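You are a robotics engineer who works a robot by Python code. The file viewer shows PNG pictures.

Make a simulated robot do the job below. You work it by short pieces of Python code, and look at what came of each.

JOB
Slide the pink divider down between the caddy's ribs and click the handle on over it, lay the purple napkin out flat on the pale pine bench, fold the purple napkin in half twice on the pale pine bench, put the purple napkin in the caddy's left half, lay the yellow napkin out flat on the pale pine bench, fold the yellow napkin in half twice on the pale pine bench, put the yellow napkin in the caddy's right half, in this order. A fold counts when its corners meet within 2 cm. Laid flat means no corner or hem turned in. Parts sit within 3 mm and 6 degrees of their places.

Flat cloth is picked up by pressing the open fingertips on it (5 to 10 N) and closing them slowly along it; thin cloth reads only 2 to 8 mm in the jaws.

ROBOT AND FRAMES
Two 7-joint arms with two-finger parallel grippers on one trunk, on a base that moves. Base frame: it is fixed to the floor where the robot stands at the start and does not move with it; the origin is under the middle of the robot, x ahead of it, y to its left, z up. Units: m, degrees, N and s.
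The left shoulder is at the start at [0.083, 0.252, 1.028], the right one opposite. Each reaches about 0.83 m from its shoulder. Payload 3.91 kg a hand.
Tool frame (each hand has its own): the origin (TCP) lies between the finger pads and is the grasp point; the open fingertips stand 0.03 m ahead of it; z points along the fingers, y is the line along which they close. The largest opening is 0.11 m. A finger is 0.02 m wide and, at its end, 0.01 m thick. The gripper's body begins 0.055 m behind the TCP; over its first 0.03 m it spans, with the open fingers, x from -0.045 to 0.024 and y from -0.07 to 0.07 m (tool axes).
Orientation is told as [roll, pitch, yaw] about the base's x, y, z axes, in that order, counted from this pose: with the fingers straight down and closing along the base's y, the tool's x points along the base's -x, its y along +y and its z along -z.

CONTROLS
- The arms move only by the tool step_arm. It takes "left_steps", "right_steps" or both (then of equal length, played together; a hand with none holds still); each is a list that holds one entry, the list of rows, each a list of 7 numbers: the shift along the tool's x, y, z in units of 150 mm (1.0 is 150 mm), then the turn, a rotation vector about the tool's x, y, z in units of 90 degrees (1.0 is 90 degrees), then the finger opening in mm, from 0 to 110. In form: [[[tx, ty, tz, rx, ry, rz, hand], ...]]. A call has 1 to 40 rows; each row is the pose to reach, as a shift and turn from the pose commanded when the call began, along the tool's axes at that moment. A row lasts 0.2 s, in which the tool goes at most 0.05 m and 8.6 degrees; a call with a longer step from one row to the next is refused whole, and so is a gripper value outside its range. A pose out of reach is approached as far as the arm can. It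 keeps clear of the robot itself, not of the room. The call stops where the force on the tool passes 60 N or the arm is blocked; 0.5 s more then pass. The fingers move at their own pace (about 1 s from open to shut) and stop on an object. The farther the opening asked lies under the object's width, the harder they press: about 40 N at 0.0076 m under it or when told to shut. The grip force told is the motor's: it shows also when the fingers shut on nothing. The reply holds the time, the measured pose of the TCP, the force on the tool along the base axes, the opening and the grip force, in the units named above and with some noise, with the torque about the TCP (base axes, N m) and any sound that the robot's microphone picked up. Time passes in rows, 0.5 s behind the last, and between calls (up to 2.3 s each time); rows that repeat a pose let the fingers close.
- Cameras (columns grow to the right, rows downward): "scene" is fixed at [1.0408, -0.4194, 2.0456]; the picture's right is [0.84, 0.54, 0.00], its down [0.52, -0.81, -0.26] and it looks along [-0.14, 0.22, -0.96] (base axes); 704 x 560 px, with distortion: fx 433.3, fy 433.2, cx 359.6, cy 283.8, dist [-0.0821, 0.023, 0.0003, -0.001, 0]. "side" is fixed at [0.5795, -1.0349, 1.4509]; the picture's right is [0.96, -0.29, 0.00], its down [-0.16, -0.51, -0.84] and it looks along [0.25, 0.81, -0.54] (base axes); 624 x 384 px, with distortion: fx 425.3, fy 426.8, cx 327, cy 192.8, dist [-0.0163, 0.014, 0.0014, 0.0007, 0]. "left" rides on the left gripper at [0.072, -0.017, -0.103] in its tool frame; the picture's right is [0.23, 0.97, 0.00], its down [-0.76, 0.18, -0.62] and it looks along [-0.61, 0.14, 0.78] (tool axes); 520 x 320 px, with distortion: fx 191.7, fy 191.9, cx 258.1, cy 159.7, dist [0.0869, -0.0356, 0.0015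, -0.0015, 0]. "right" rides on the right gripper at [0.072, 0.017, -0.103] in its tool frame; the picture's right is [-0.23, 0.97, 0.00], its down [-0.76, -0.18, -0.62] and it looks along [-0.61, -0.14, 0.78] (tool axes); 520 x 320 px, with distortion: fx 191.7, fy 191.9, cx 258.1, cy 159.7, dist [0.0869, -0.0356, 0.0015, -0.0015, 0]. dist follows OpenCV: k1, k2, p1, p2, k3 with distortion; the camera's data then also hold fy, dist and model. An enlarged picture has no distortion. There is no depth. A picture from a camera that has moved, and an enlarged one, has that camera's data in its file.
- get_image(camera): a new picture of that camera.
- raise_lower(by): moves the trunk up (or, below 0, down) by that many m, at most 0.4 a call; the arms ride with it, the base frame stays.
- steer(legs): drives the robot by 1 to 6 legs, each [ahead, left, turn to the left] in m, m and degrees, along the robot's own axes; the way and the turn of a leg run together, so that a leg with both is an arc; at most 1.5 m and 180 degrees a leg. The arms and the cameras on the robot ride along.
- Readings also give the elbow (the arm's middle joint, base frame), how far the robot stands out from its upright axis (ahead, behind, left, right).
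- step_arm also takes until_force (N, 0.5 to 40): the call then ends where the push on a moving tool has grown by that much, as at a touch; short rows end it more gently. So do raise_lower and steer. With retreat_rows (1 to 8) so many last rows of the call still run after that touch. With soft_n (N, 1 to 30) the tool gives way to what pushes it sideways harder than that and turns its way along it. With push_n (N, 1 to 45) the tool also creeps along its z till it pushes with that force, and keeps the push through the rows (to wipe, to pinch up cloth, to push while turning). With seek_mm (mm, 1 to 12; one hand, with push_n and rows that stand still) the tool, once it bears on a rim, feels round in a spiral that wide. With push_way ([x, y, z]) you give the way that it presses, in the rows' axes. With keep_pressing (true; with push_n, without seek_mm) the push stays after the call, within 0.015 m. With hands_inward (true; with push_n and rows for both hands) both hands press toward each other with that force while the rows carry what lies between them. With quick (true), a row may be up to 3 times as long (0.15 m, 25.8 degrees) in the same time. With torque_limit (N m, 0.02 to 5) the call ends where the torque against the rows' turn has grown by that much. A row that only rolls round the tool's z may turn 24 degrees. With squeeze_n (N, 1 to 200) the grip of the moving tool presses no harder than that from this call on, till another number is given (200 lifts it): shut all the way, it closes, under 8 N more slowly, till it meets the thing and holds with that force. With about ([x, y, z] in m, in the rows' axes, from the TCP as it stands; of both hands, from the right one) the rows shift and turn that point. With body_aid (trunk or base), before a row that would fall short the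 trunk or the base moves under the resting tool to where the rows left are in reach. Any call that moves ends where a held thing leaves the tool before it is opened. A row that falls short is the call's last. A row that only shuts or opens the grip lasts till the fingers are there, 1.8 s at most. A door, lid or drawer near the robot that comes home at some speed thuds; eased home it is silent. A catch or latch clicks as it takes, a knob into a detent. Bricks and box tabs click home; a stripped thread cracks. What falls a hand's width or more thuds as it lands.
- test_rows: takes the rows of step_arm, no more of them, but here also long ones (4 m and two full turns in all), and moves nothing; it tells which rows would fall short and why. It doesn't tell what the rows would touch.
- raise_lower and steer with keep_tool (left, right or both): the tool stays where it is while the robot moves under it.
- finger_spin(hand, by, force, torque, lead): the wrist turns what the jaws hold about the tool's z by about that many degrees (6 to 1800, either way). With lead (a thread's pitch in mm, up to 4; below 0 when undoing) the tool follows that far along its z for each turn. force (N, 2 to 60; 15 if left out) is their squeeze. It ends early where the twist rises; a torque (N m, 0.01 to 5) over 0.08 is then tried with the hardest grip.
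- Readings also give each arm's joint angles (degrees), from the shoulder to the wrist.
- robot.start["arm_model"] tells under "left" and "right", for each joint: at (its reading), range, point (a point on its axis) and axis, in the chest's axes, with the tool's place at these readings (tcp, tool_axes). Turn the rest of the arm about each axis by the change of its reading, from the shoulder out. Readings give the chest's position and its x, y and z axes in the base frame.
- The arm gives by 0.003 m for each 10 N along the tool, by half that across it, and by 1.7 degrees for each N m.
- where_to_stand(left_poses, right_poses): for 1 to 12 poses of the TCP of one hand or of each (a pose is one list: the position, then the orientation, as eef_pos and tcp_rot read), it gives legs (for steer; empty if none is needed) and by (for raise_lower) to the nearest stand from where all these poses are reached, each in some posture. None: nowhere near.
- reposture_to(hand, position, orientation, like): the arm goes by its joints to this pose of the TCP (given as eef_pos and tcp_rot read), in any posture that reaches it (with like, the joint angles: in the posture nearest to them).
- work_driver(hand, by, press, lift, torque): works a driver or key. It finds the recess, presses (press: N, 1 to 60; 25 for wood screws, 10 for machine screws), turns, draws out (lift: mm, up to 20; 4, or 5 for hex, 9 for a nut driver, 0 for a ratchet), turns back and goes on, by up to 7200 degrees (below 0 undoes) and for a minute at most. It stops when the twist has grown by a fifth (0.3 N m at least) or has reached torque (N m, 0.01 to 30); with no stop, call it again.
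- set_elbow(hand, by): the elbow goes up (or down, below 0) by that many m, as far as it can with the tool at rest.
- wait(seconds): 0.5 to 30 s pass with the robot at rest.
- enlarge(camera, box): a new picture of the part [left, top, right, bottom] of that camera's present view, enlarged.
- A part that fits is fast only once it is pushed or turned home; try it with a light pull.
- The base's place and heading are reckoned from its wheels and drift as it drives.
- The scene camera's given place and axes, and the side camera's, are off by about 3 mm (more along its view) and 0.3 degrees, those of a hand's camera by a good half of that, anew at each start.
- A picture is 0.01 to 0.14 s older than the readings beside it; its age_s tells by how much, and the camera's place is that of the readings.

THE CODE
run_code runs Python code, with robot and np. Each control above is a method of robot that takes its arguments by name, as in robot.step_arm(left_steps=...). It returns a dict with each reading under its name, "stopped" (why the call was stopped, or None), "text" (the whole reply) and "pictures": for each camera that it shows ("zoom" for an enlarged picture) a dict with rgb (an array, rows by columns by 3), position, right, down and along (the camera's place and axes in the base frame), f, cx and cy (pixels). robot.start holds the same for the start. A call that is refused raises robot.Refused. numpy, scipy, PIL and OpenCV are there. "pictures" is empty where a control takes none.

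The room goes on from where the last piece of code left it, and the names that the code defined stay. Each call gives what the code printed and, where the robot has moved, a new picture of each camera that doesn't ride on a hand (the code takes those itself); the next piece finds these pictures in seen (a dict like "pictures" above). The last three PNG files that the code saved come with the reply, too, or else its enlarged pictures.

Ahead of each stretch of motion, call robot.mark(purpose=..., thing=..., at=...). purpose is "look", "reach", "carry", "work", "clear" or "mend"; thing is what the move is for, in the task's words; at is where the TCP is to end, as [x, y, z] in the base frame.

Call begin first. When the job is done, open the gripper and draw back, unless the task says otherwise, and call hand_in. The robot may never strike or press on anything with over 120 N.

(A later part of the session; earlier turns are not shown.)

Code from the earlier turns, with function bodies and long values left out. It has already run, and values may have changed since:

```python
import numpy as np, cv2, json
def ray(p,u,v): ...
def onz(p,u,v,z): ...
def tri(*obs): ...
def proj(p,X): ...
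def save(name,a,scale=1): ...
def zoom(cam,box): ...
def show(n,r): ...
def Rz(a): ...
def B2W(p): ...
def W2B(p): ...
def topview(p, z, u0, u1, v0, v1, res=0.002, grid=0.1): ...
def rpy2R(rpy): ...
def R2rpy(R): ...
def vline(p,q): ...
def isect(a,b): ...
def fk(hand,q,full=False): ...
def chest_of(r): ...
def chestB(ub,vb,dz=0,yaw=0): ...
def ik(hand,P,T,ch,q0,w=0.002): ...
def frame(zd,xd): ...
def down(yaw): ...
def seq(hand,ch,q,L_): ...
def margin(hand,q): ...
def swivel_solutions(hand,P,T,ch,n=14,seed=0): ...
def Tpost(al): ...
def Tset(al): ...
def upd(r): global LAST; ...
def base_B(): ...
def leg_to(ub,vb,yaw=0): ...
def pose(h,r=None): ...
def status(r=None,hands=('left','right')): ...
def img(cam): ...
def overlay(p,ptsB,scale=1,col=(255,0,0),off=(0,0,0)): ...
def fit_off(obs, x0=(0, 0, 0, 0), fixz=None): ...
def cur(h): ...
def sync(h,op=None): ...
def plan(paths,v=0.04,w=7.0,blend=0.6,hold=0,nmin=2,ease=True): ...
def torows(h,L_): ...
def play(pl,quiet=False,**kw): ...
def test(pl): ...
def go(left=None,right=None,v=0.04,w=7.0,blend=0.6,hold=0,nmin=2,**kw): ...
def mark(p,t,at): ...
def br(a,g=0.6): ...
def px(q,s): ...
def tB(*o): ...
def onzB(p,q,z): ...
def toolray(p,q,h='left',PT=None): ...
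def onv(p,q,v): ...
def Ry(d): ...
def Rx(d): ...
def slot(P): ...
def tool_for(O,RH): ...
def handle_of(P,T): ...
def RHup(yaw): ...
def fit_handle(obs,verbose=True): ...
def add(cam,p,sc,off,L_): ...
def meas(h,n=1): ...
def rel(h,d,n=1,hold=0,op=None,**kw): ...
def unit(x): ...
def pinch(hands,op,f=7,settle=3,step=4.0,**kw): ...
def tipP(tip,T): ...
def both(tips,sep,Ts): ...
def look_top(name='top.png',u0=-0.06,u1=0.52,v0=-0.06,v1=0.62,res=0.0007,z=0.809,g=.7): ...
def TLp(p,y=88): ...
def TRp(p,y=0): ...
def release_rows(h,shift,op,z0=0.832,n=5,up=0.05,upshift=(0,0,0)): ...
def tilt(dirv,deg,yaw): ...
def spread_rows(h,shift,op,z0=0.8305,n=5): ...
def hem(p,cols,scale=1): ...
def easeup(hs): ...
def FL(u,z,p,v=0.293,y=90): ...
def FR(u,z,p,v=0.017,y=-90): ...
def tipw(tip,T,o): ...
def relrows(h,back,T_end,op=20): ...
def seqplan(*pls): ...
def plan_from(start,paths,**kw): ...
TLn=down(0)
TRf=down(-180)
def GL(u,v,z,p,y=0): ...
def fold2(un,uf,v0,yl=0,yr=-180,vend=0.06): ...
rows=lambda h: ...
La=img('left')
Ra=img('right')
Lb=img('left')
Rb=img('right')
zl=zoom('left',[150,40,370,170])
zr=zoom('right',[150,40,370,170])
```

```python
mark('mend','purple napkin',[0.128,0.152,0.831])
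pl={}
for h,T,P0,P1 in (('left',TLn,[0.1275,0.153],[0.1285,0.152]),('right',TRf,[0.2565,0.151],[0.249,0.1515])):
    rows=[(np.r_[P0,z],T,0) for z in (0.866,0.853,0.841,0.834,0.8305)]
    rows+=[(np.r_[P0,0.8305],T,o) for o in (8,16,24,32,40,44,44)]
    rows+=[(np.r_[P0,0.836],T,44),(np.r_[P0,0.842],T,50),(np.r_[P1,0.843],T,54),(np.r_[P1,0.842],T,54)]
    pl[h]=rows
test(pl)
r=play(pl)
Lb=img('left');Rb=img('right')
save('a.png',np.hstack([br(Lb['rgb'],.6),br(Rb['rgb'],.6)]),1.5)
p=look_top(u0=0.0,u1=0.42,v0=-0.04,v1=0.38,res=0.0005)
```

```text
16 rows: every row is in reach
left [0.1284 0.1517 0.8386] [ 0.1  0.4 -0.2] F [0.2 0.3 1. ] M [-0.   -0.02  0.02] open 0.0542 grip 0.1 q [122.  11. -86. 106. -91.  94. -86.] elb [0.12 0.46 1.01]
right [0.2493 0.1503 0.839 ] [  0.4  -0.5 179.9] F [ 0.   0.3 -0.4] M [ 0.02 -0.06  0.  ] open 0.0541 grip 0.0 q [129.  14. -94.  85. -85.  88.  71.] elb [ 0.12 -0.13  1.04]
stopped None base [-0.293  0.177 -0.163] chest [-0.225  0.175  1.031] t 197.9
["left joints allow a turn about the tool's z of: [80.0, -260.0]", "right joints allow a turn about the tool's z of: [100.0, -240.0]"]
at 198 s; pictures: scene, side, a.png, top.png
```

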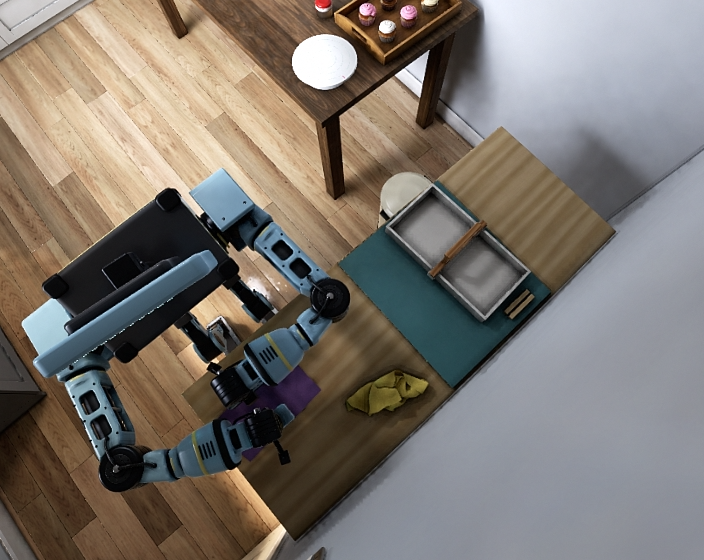

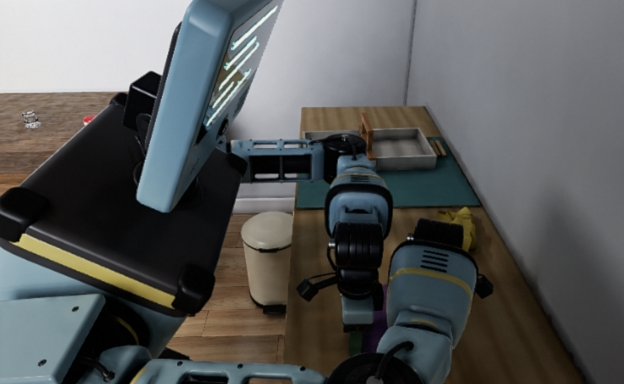

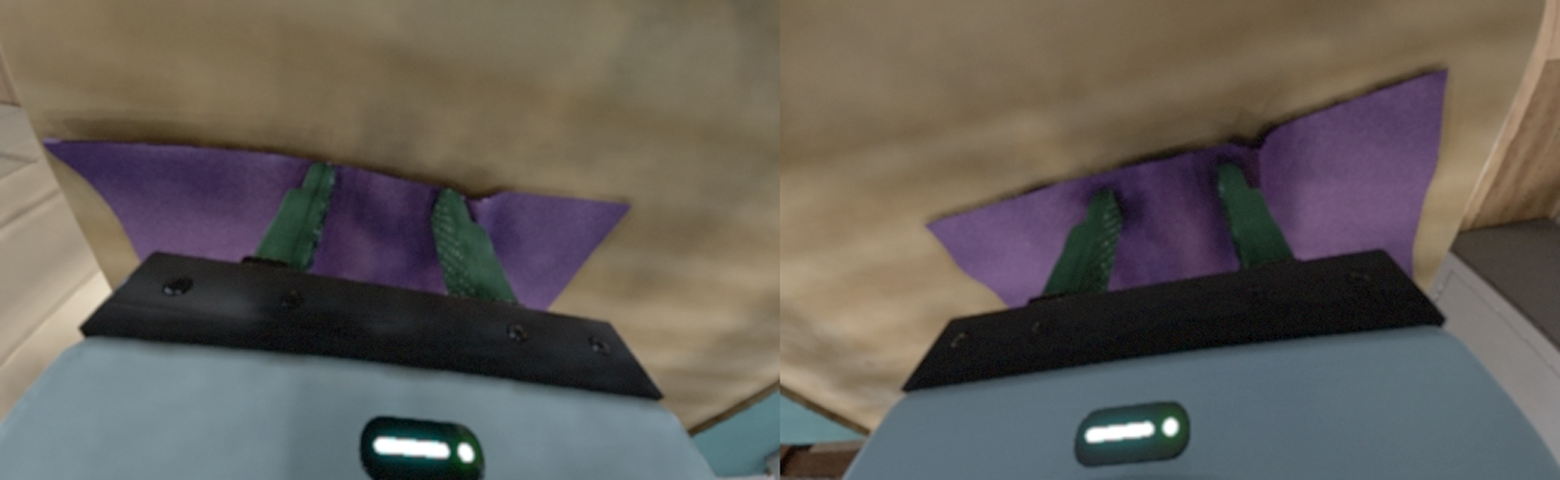

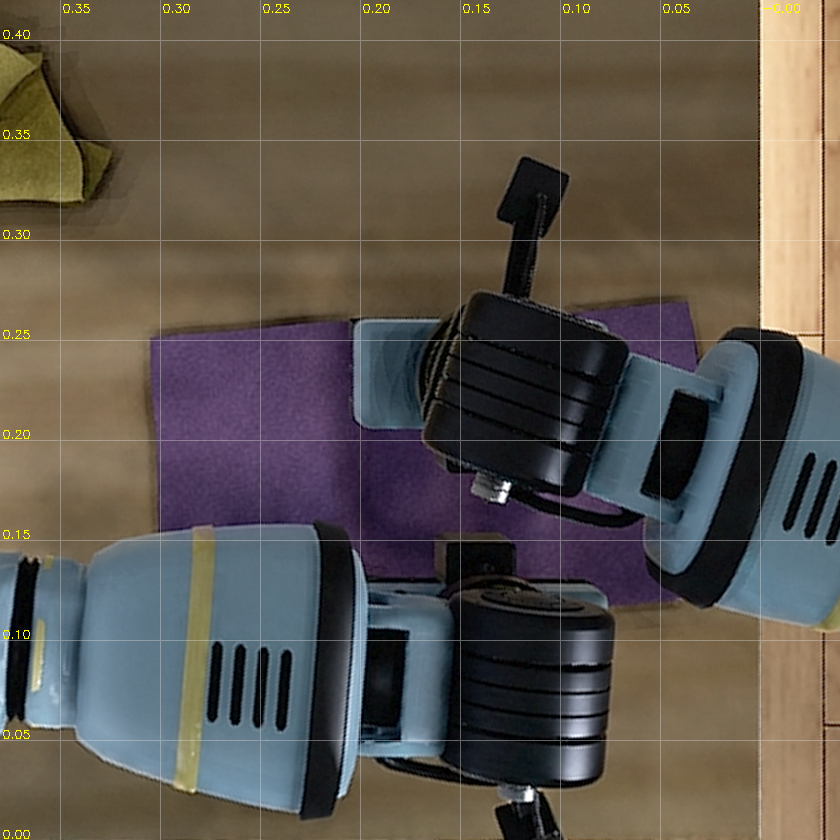

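```python
for nm,p_,qs in (('L',Lb,[(45,140),(629,203),(200,148),(390,178),(560,197)]),('R',Rb,[(146,224),(666,69),(260,188),(390,158),(560,107)])):
    for z in (0.802,0.805):
        c=np.array([onzB(p_,px(q,1.5),z) for q in qs]);print(nm,z,np.round(c[:,:2],4).tolist())
zl=zoom('left',[180,70,380,190]);zr=zoom('right',[180,60,380,180])
save('z.png',np.hstack([br(zl['rgb'],.5),br(zr['rgb'],.5)]),1.4)
```

```text
L 0.802 [[0.1396, -0.0076], [0.1077, 0.282], [0.1273, 0.06], [0.1212, 0.1521], [0.1122, 0.2444]]
L 0.805 [[0.1378, -0.0046], [0.1065, 0.2788], [0.1257, 0.0617], [0.1198, 0.1517], [0.1109, 0.2421]]
R 0.802 [[0.255, 0.2893], [0.2727, 0.0284], [0.262, 0.2171], [0.2629, 0.1462], [0.2677, 0.0679]]
R 0.805 [[0.2564, 0.2859], [0.2737, 0.0307], [0.2633, 0.2154], [0.2642, 0.146], [0.2688, 0.0694]]
at 198 s; pictures: z.png
```

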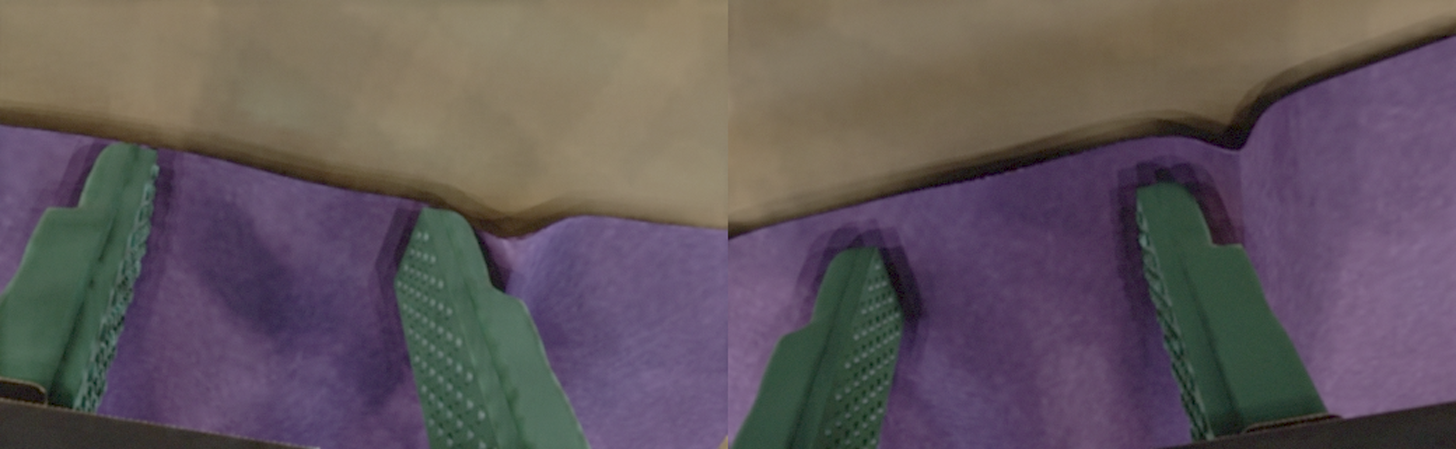

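```python
mark('reach','purple napkin',[0.130,0.147,0.831])
TLn=down(3);TRf=down(-177)
pl=plan({'left':[([0.1295,0.147,0.840],TLn,54)],'right':[([0.2495,0.1475,0.840],TRf,54)]},v=0.01);test(pl)
play(pl,quiet=True)
ops=[54]*4+[50,46,42,38,34,30,26,22,18,14,11,8,5,2,0,0]
r=play({h:[(cur(h)[0],cur(h)[1],float(o)) for o in ops] for h in ('left','right')},push_n=7)
Lb=img('left');Rb=img('right')
save('a.png',np.hstack([br(Lb['rgb'],.6),br(Rb['rgb'],.6)]),1.5)
zl=zoom('left',[190,60,330,150]);zr=zoom('right',[190,60,330,150])
save('z.png',np.hstack([br(zl['rgb'],.5),br(zr['rgb'],.5)]),1.4)
p=look_top(u0=0.0,u1=0.42,v0=-0.04,v1=0.38,res=0.0005)
```

```text
2 rows: every row is in reach
left [0.1279 0.1461 0.8318] [ 0.2 -0.1  2.9] F [1.4 1.6 9.6] M [ 0.07 -0.09 -0.01] open 0.0022 grip 9.4 q [122.  10. -87. 105. -92.  93. -82.] elb [0.12 0.45 1.  ]
right [0.2475 0.1486 0.8325] [   0.1   -0.1 -177. ] F [-1.1  0.3  7.5] M [-0.03  0.07  0.01] open 0.0022 grip 18.7 q [128.  14. -94.  86. -86.  87.  68.] elb [ 0.12 -0.13  1.04]
stopped None base [-0.293  0.177 -0.163] chest [-0.227  0.174  1.03 ] t 212.7
["left joints allow a turn about the tool's z of: [90.0, -250.0]", "right joints allow a turn about the tool's z of: [100.0, -240.0]"]
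at 213 s; pictures: scene, side, a.png, z.png, top.png
```

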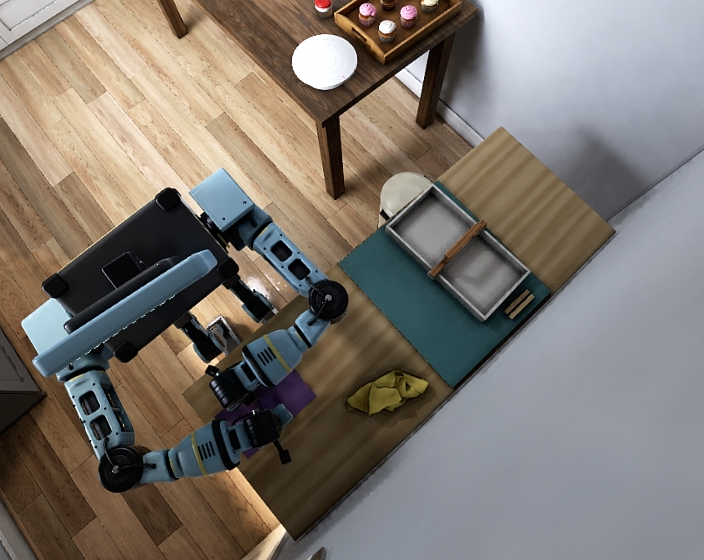

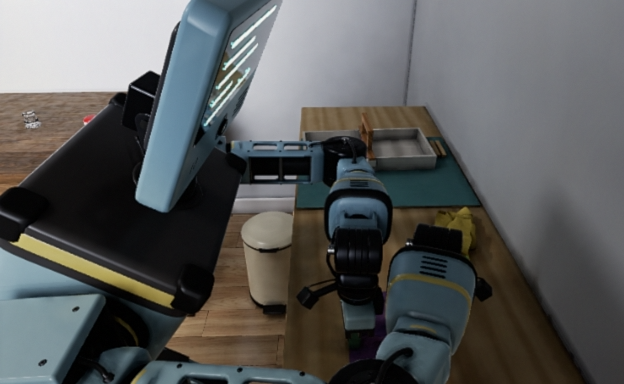

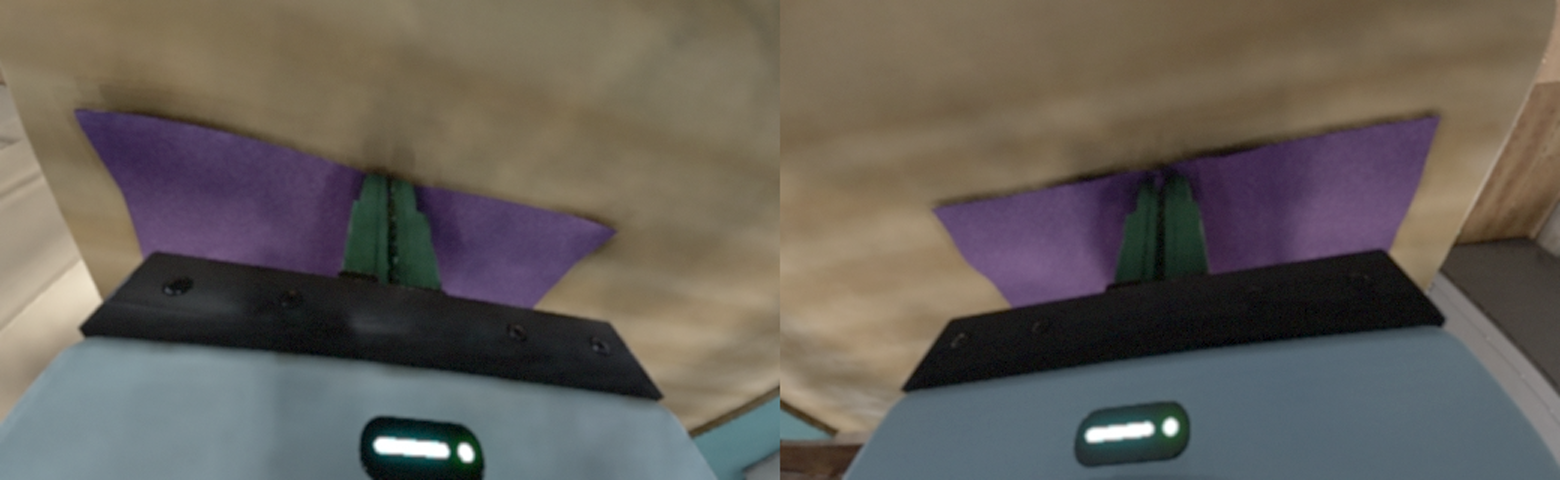

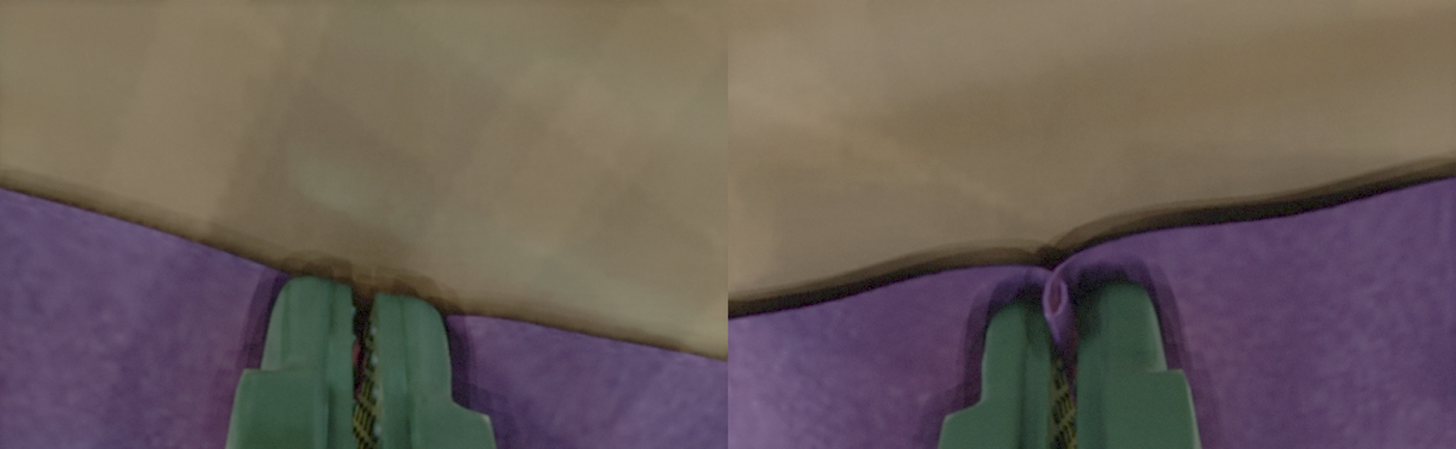

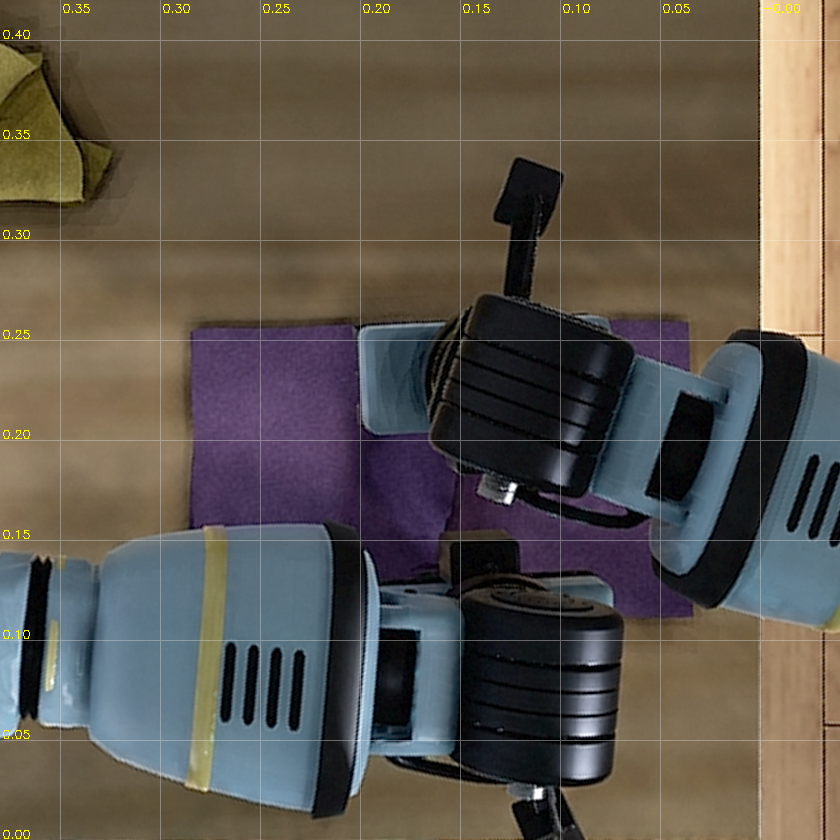

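```python
for nm,p_,qs,h in (('L',Lb,[(76,110),(616,232)],'left'),('R',Rb,[(153,209),(659,116)],'right')):
    P,T=pose(h);c=[onzB(p_,px(q,1.5),0.803) for q in qs]
    print(nm,np.round(c,4).tolist(),[round(float(np.linalg.norm(x[:2]-P[:2])),4) for x in c])
mark('work','purple napkin, second fold',[0.128,0.155,0.87])
pl={}
for h in ('left','right'):
    P,T,_=cur(h);pl[h]=[(P+[0,0,dz],T,0) for dz in (0.002,0.004,0.007,0.014,0.026,0.038)]
r=play(pl)
Lb=img('left');Rb=img('right')
save('a.png',np.hstack([br(Lb['rgb'],.6),br(Rb['rgb'],.6)]),1.5)
zl=zoom('left',[150,40,370,170]);zr=zoom('right',[150,40,370,170])
save('z.png',np.hstack([br(zl['rgb'],.5),br(zr['rgb'],.5)]),1.4)
p=look_top(u0=0.0,u1=0.42,v0=-0.04,v1=0.38,res=0.0005)
```

```text
L [[0.1257, 0.0127, 0.803], [0.1165, 0.2763, 0.803]] [0.1335, 0.1307]
R [[0.2596, 0.2673, 0.803], [0.2637, 0.0286, 0.803]] [0.1193, 0.1211]
left [0.1281 0.1484 0.8673] [0.2 0.1 2.7] F [ 0.4 -0.7  0.6] M [-0.   -0.03  0.  ] open 0.0022 grip 9.5 q [125.  10. -84. 104. -88.  96. -82.] elb [0.12 0.45 1.02]
right [0.2476 0.1478 0.8665] [   0.2   -0.1 -177. ] F [ 0.1  0.  -0.2] M [ 0.    0.   -0.01] open 0.0022 grip 18.4 q [131.  15. -92.  86. -84.  90.  68.] elb [ 0.12 -0.13  1.05]
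stopped None base [-0.293  0.178 -0.163] chest [-0.225  0.174  1.032] t 214.3
["left joints allow a turn about the tool's z of: [90.0, -250.0]", "right joints allow a turn about the tool's z of: [100.0, -240.0]"]
at 215 s; pictures: scene, side, a.png, z.png, top.png
```

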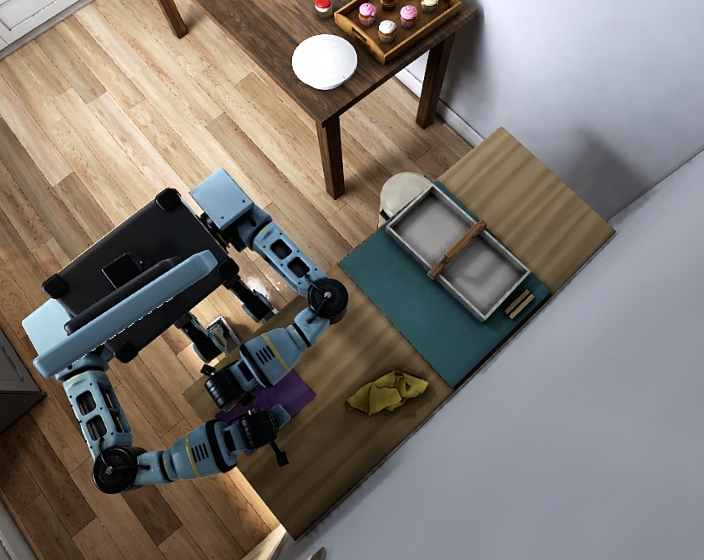

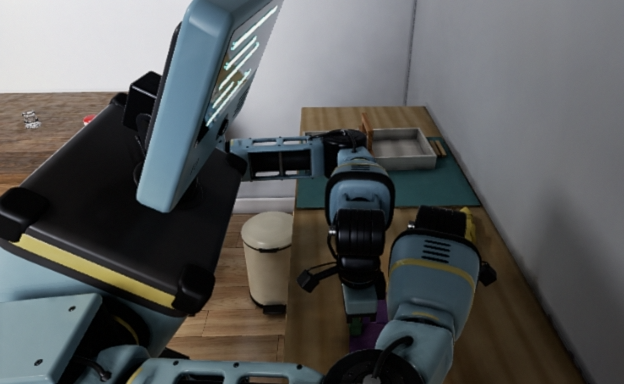

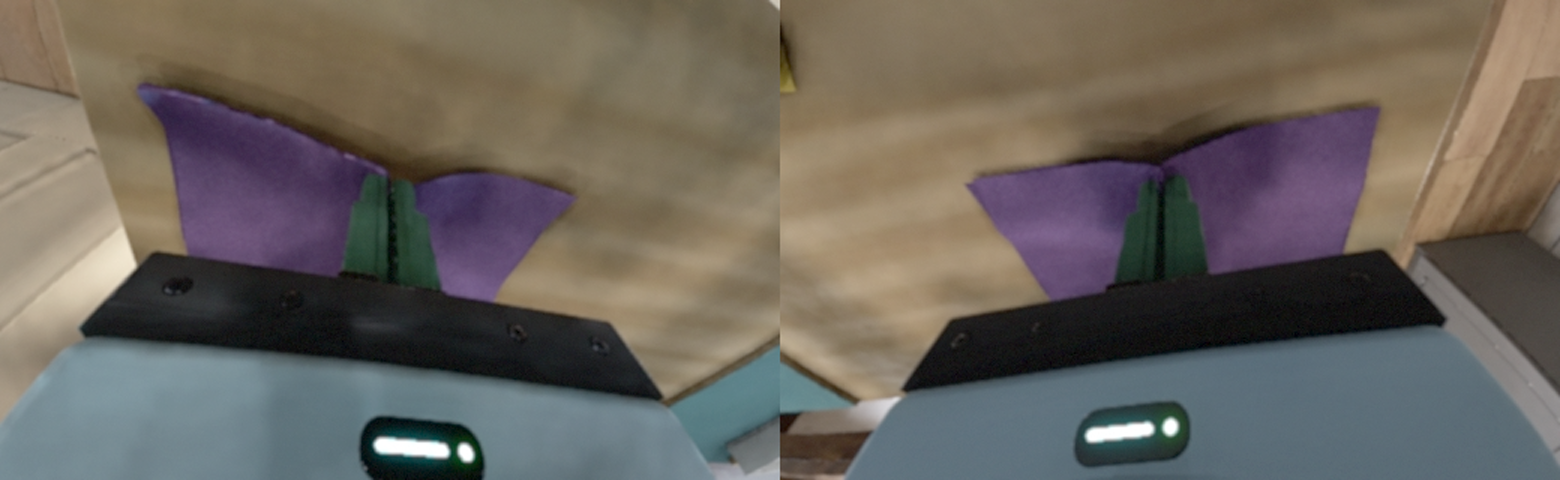

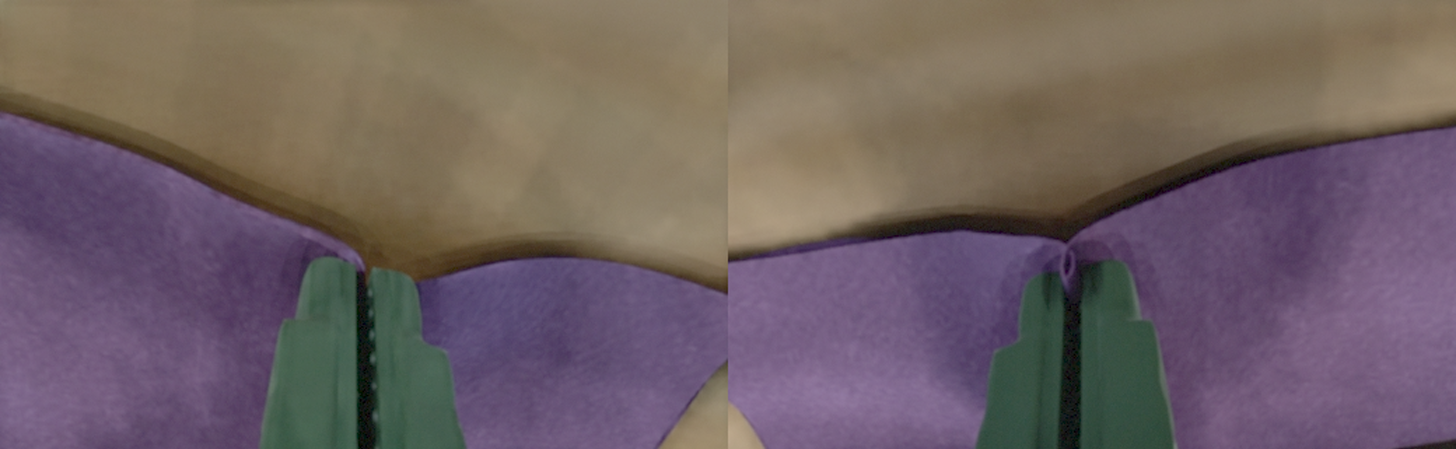

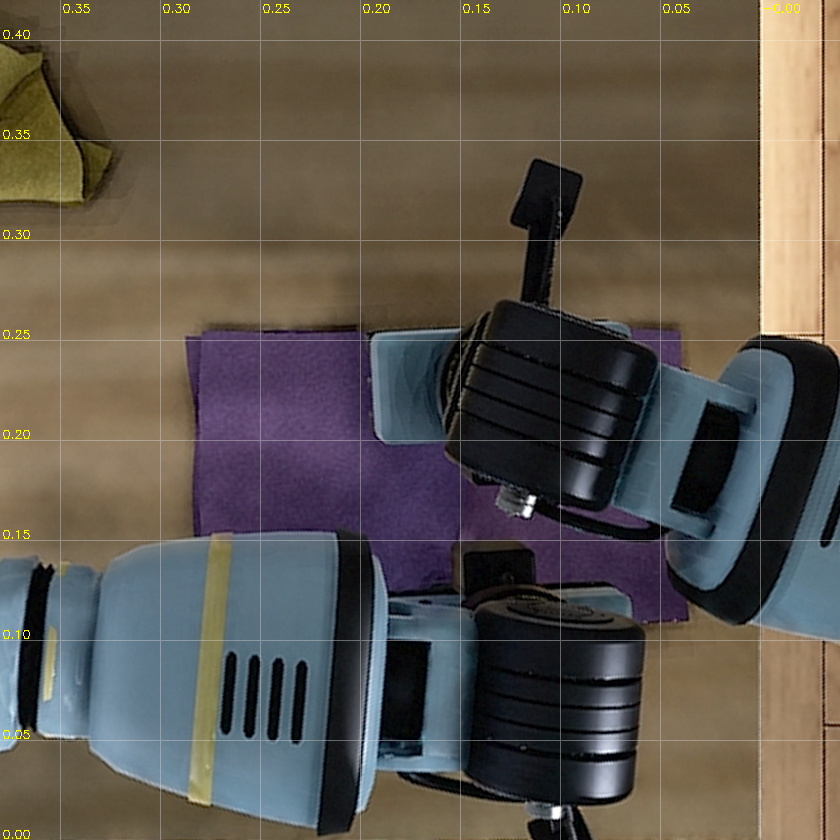

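```python
zr=zoom('right',[190,60,330,150])
im=br(zr['rgb'],.45).copy()
for z,col in ((0.803,(0,255,0)),(0.82,(255,255,0))):
    q=proj(zr,[B2W([0.259,v,z]) for v in np.arange(0.08,0.22,0.01)])
    for a in q: cv2.circle(im,(int(a[0]),int(a[1])),1,col,-1)
save('z.png',im,2.2)
zs=zoom('scene',[235,365,300,430]);save('c.png',br(zs['rgb'],.55))
zs=zoom('side',[330,290,430,384]);save('s.png',br(zs['rgb'],.55),1.5)
```

```text
at 215 s; pictures: z.png, c.png, s.png
```

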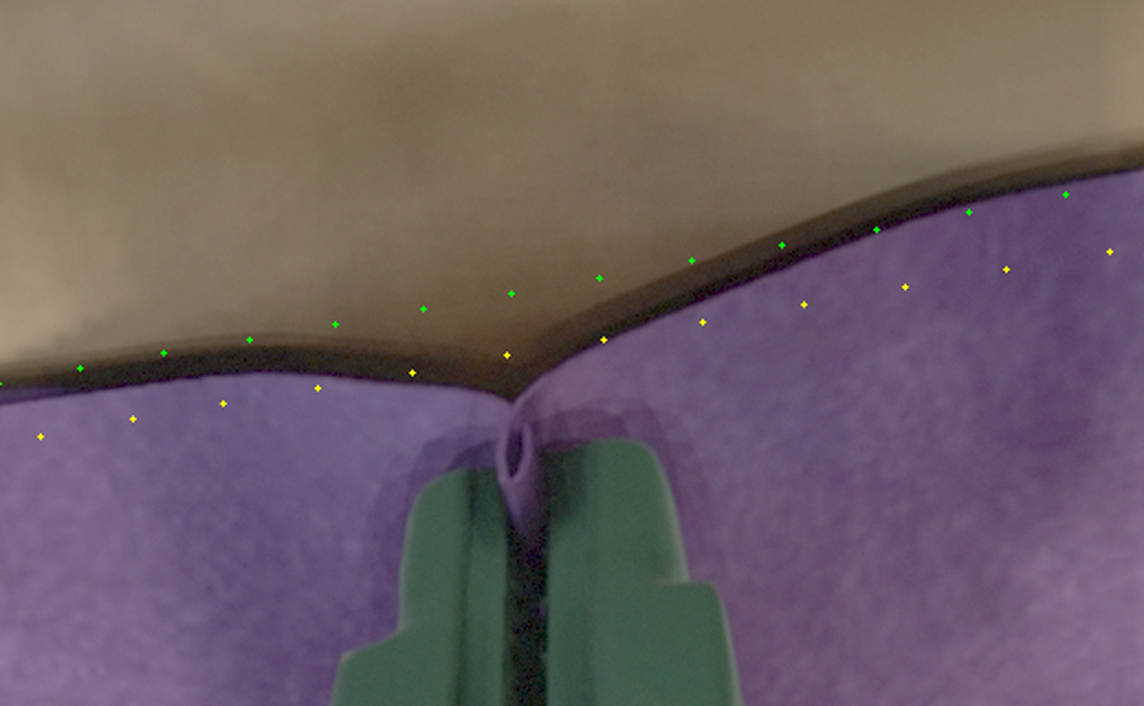

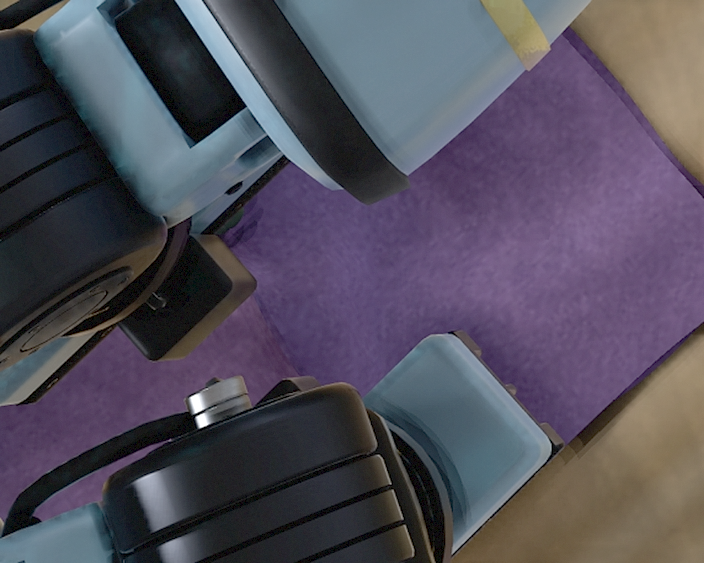

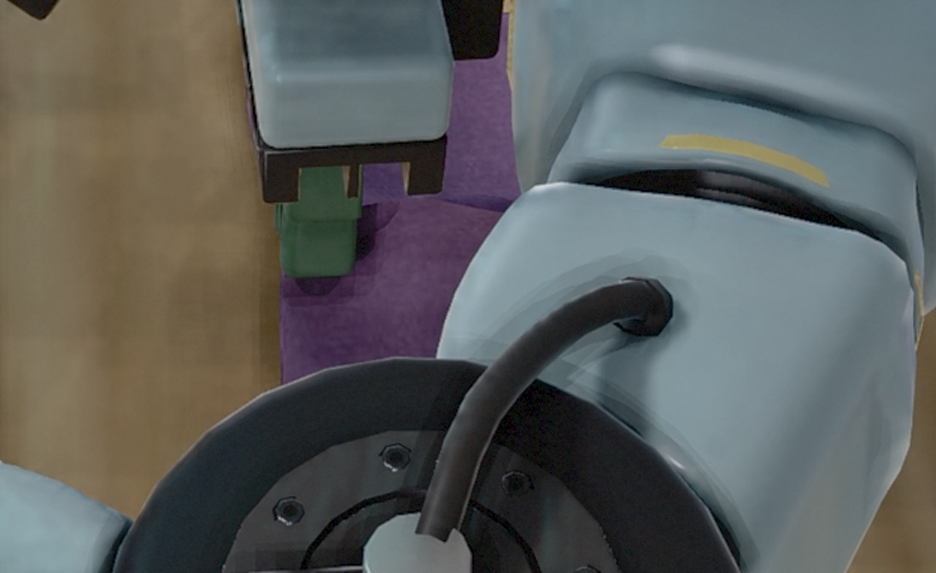

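```python
L2,R2=fold2(0.128,0.2485,0.148,vend=0.12)
test(plan({'left':L2,'right':R2},v=0.024))
mark('work','purple napkin, second fold',L2[2][0])
r=go(left=L2[:3],right=R2[:3],v=0.022)
Lb=img('left');Rb=img('right')
zl=zoom('left',[150,0,370,140]);zr=zoom('right',[150,0,370,140])
save('z.png',np.hstack([br(zl['rgb'],.5),br(zr['rgb'],.5)]),1.4)
zs=zoom('scene',[235,320,365,450]);save('c.png',br(zs['rgb'],.55))
zs=zoom('side',[300,200,480,330]);save('s.png',br(zs['rgb'],.55),1.3)
```

```text
23 rows: every row is in reach
left [0.1306 0.3064 0.9837] [17.9  0.6  0.2] F [-0.1 -0.2  0.4] M [-0.05  0.06  0.01] open 0.0021 grip 9.0 q [150.  27. -93. 111. -67. 108. -96.] elb [0.07 0.55 1.15]
right [0.2484 0.3034 0.9852] [-18.2   0.1 179.8] F [-0.8  0.8  0.7] M [ 0.02 -0.02 -0.01] open 0.0022 grip 19.2 q [137.  -4. -81.  62. -76.  86.  69.] elb [ 0.11 -0.02  1.1 ]
stopped None base [-0.293  0.177 -0.163] chest [-0.225  0.174  1.031] t 217.8
["left joints allow a turn about the tool's z of: [70.0, -270.0]", "right joints allow a turn about the tool's z of: [120.0, -240.0]"]
at 218 s; pictures: scene, side, z.png, c.png, s.png
```

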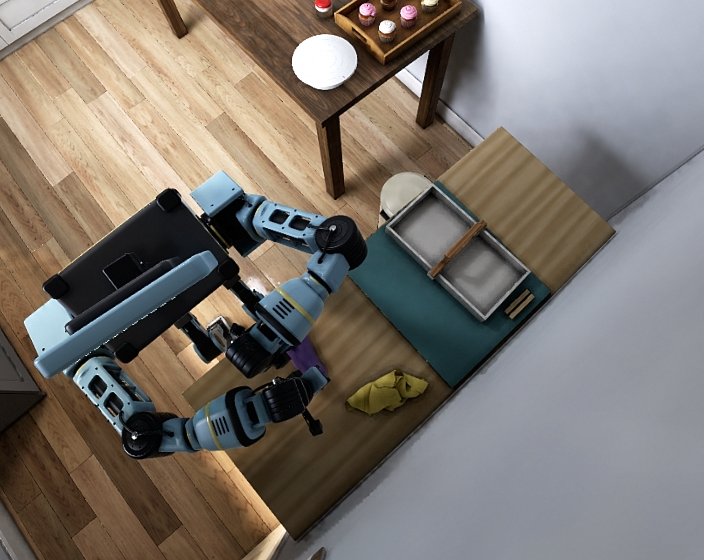

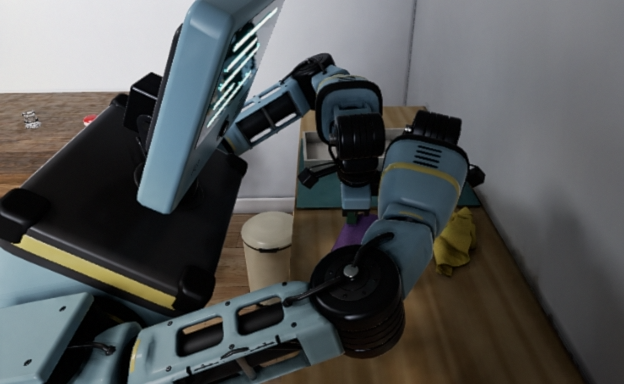

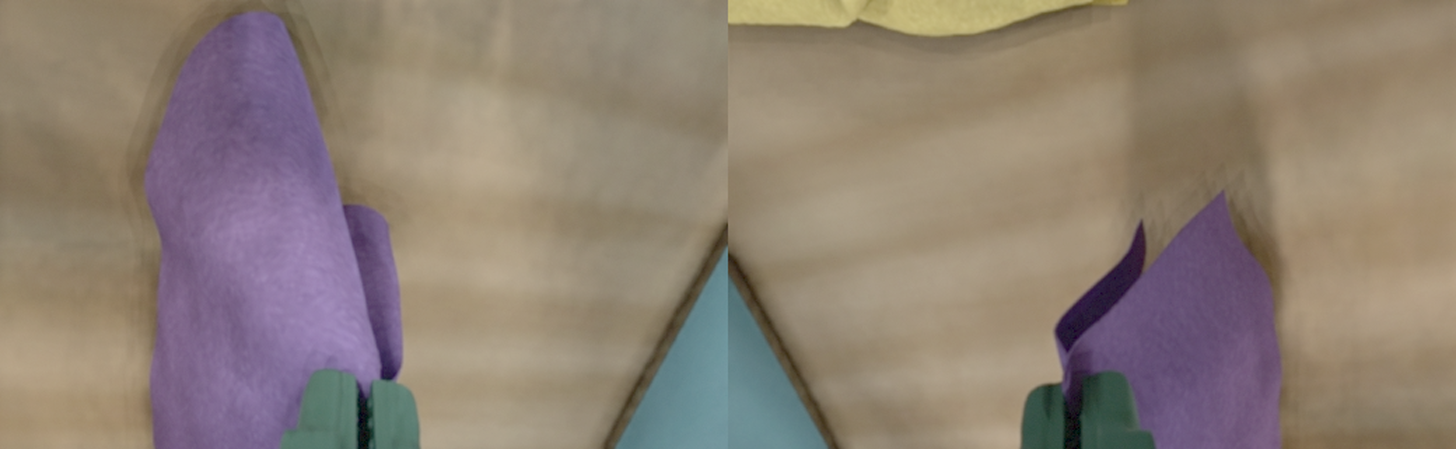

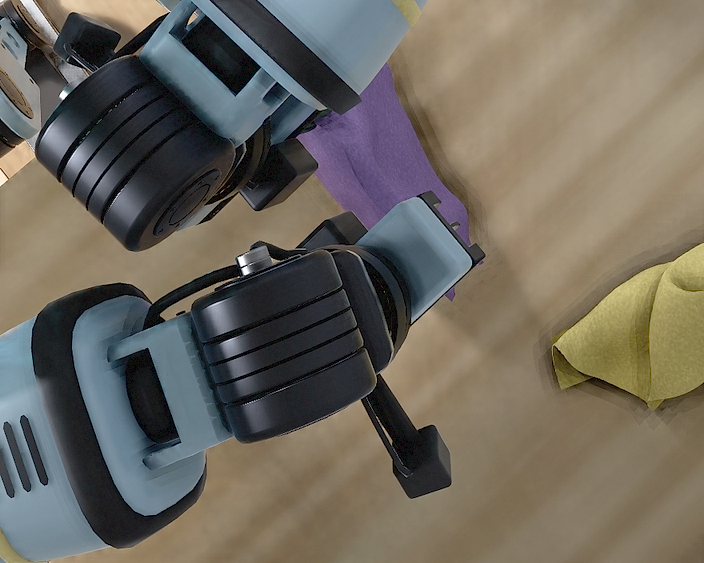

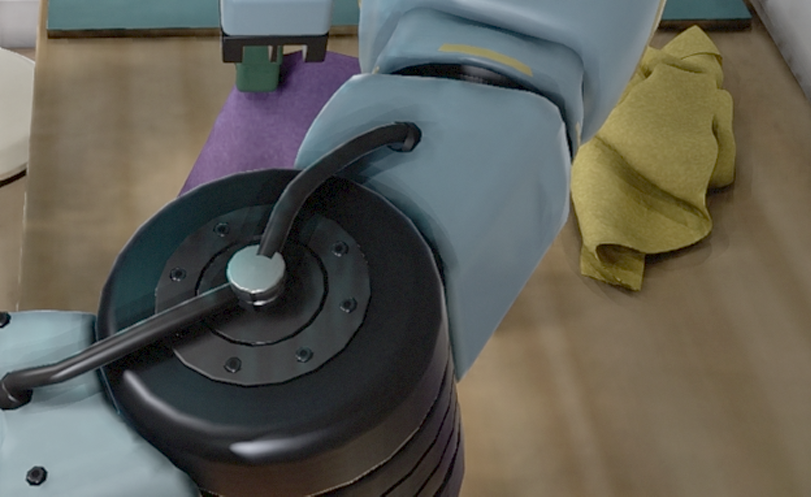

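```python
save('a.png',np.hstack([br(Lb['rgb'],.6),br(Rb['rgb'],.6)]),1.5)
p=look_top(u0=0.0,u1=0.42,v0=0.1,v1=0.5,res=0.0005)
for nm,p_,zq in (('L',zl,[(255,12),(147,180),(375,207)]),('R',zr,[(1142-728,220),(1224-728,190)])):
    for q in zq:
        print(nm,q,[np.round(onzB(p_,px(q,1.4),z),3).tolist() for z in (0.805,0.83,0.86)])
```

```text
L (255, 12) [[0.066, 0.311, 0.805], [0.065, 0.306, 0.83], [0.064, 0.3, 0.86]]
L (147, 180) [[0.124, 0.278, 0.805], [0.118, 0.276, 0.83], [0.11, 0.274, 0.86]]
L (375, 207) [[0.119, 0.37, 0.805], [0.114, 0.36, 0.83], [0.107, 0.347, 0.86]]
R (414, 220) [[0.245, 0.339, 0.805], [0.252, 0.331, 0.83], [0.26, 0.322, 0.86]]
R (496, 190) [[0.252, 0.304, 0.805], [0.258, 0.3, 0.83], [0.265, 0.295, 0.86]]
at 218 s; pictures: a.png, top.png
```

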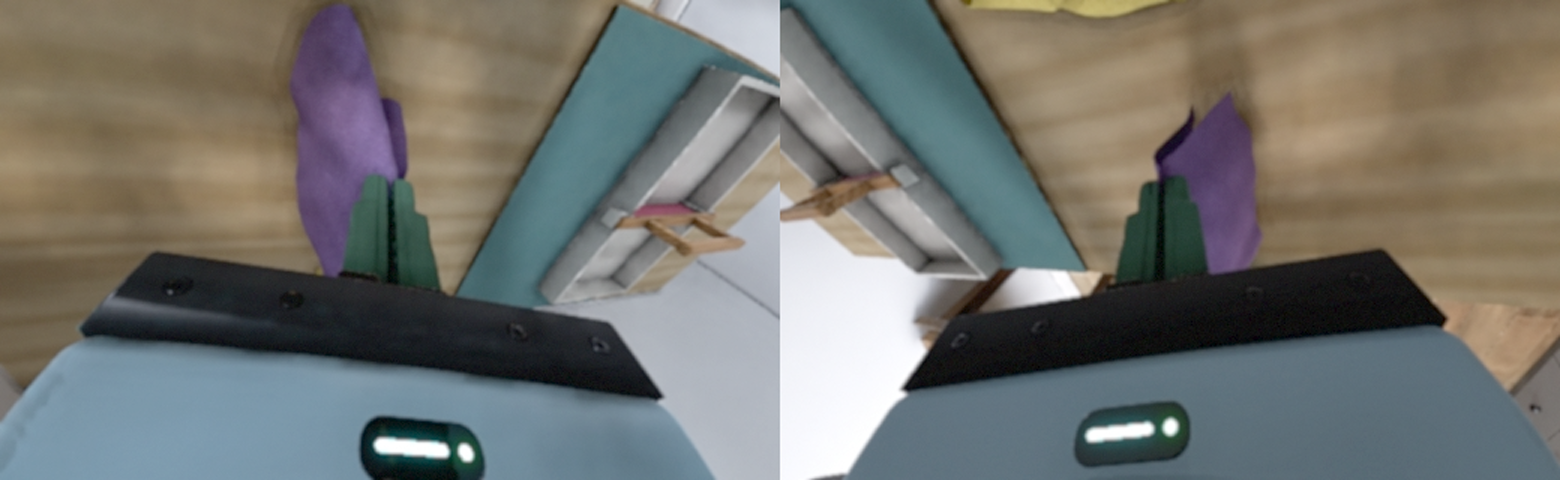

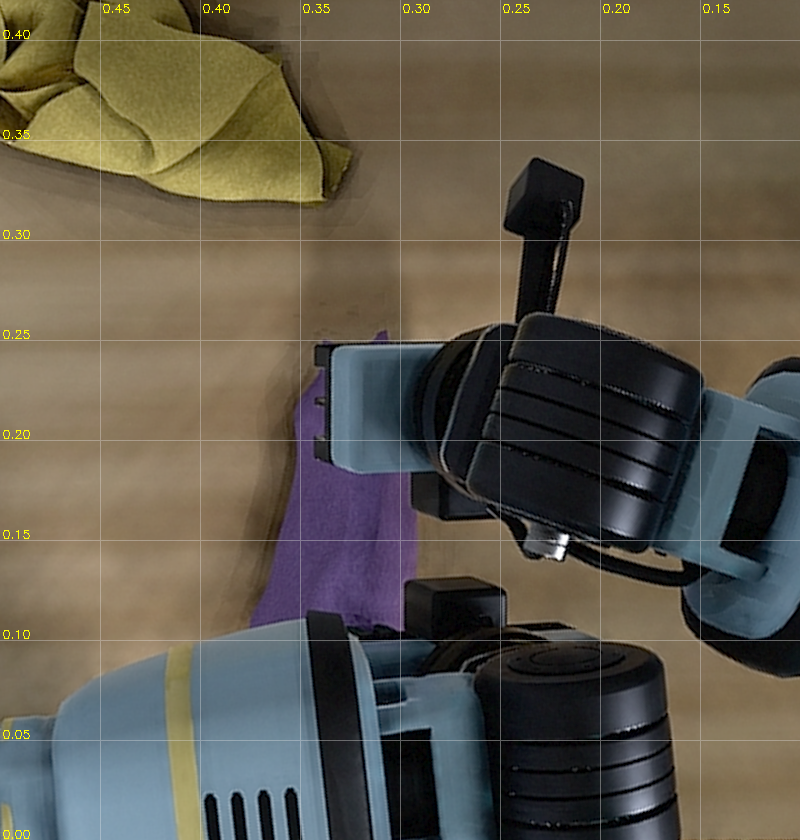

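```python
mark('mend','purple napkin',L2[-1][0])
r=go(left=L2[3:],right=R2[3:],v=0.022)
Lb=img('left');Rb=img('right')
save('a.png',np.hstack([br(Lb['rgb'],.6),br(Rb['rgb'],.6)]),1.5)
p=look_top(u0=0.0,u1=0.42,v0=0.0,v1=0.42,res=0.0005)
zs=zoom('side',[300,250,480,384]);save('s.png',br(zs['rgb'],.55),1.3)
```

```text
left [0.1308 0.1094 0.8397] [25.   0.4  0. ] F [-0.  -0.2  1.2] M [ 0.02 -0.03  0.01] open 0.0022 grip 9.2 q [ 134.  -11. -101.   82.  -77.  103.  -89.] elb [0.11 0.34 1.07]
right [0.2503 0.1068 0.8381] [-24.9  -0.3 179.9] F [ 0.2 -0.9  0.1] M [ 0.02 -0.01 -0.03] open 0.0022 grip 18.4 q [120.  33. -85.  96. -82.  71.  62.] elb [ 0.08 -0.23  1.  ]
stopped None base [-0.293  0.178 -0.163] chest [-0.224  0.175  1.03 ] t 221.5
["left joints allow a turn about the tool's z of: [80.0, 0.0]", "right joints allow a turn about the tool's z of: [110.0, -230.0]"]
at 221 s; pictures: scene, side, a.png, top.png, s.png
```

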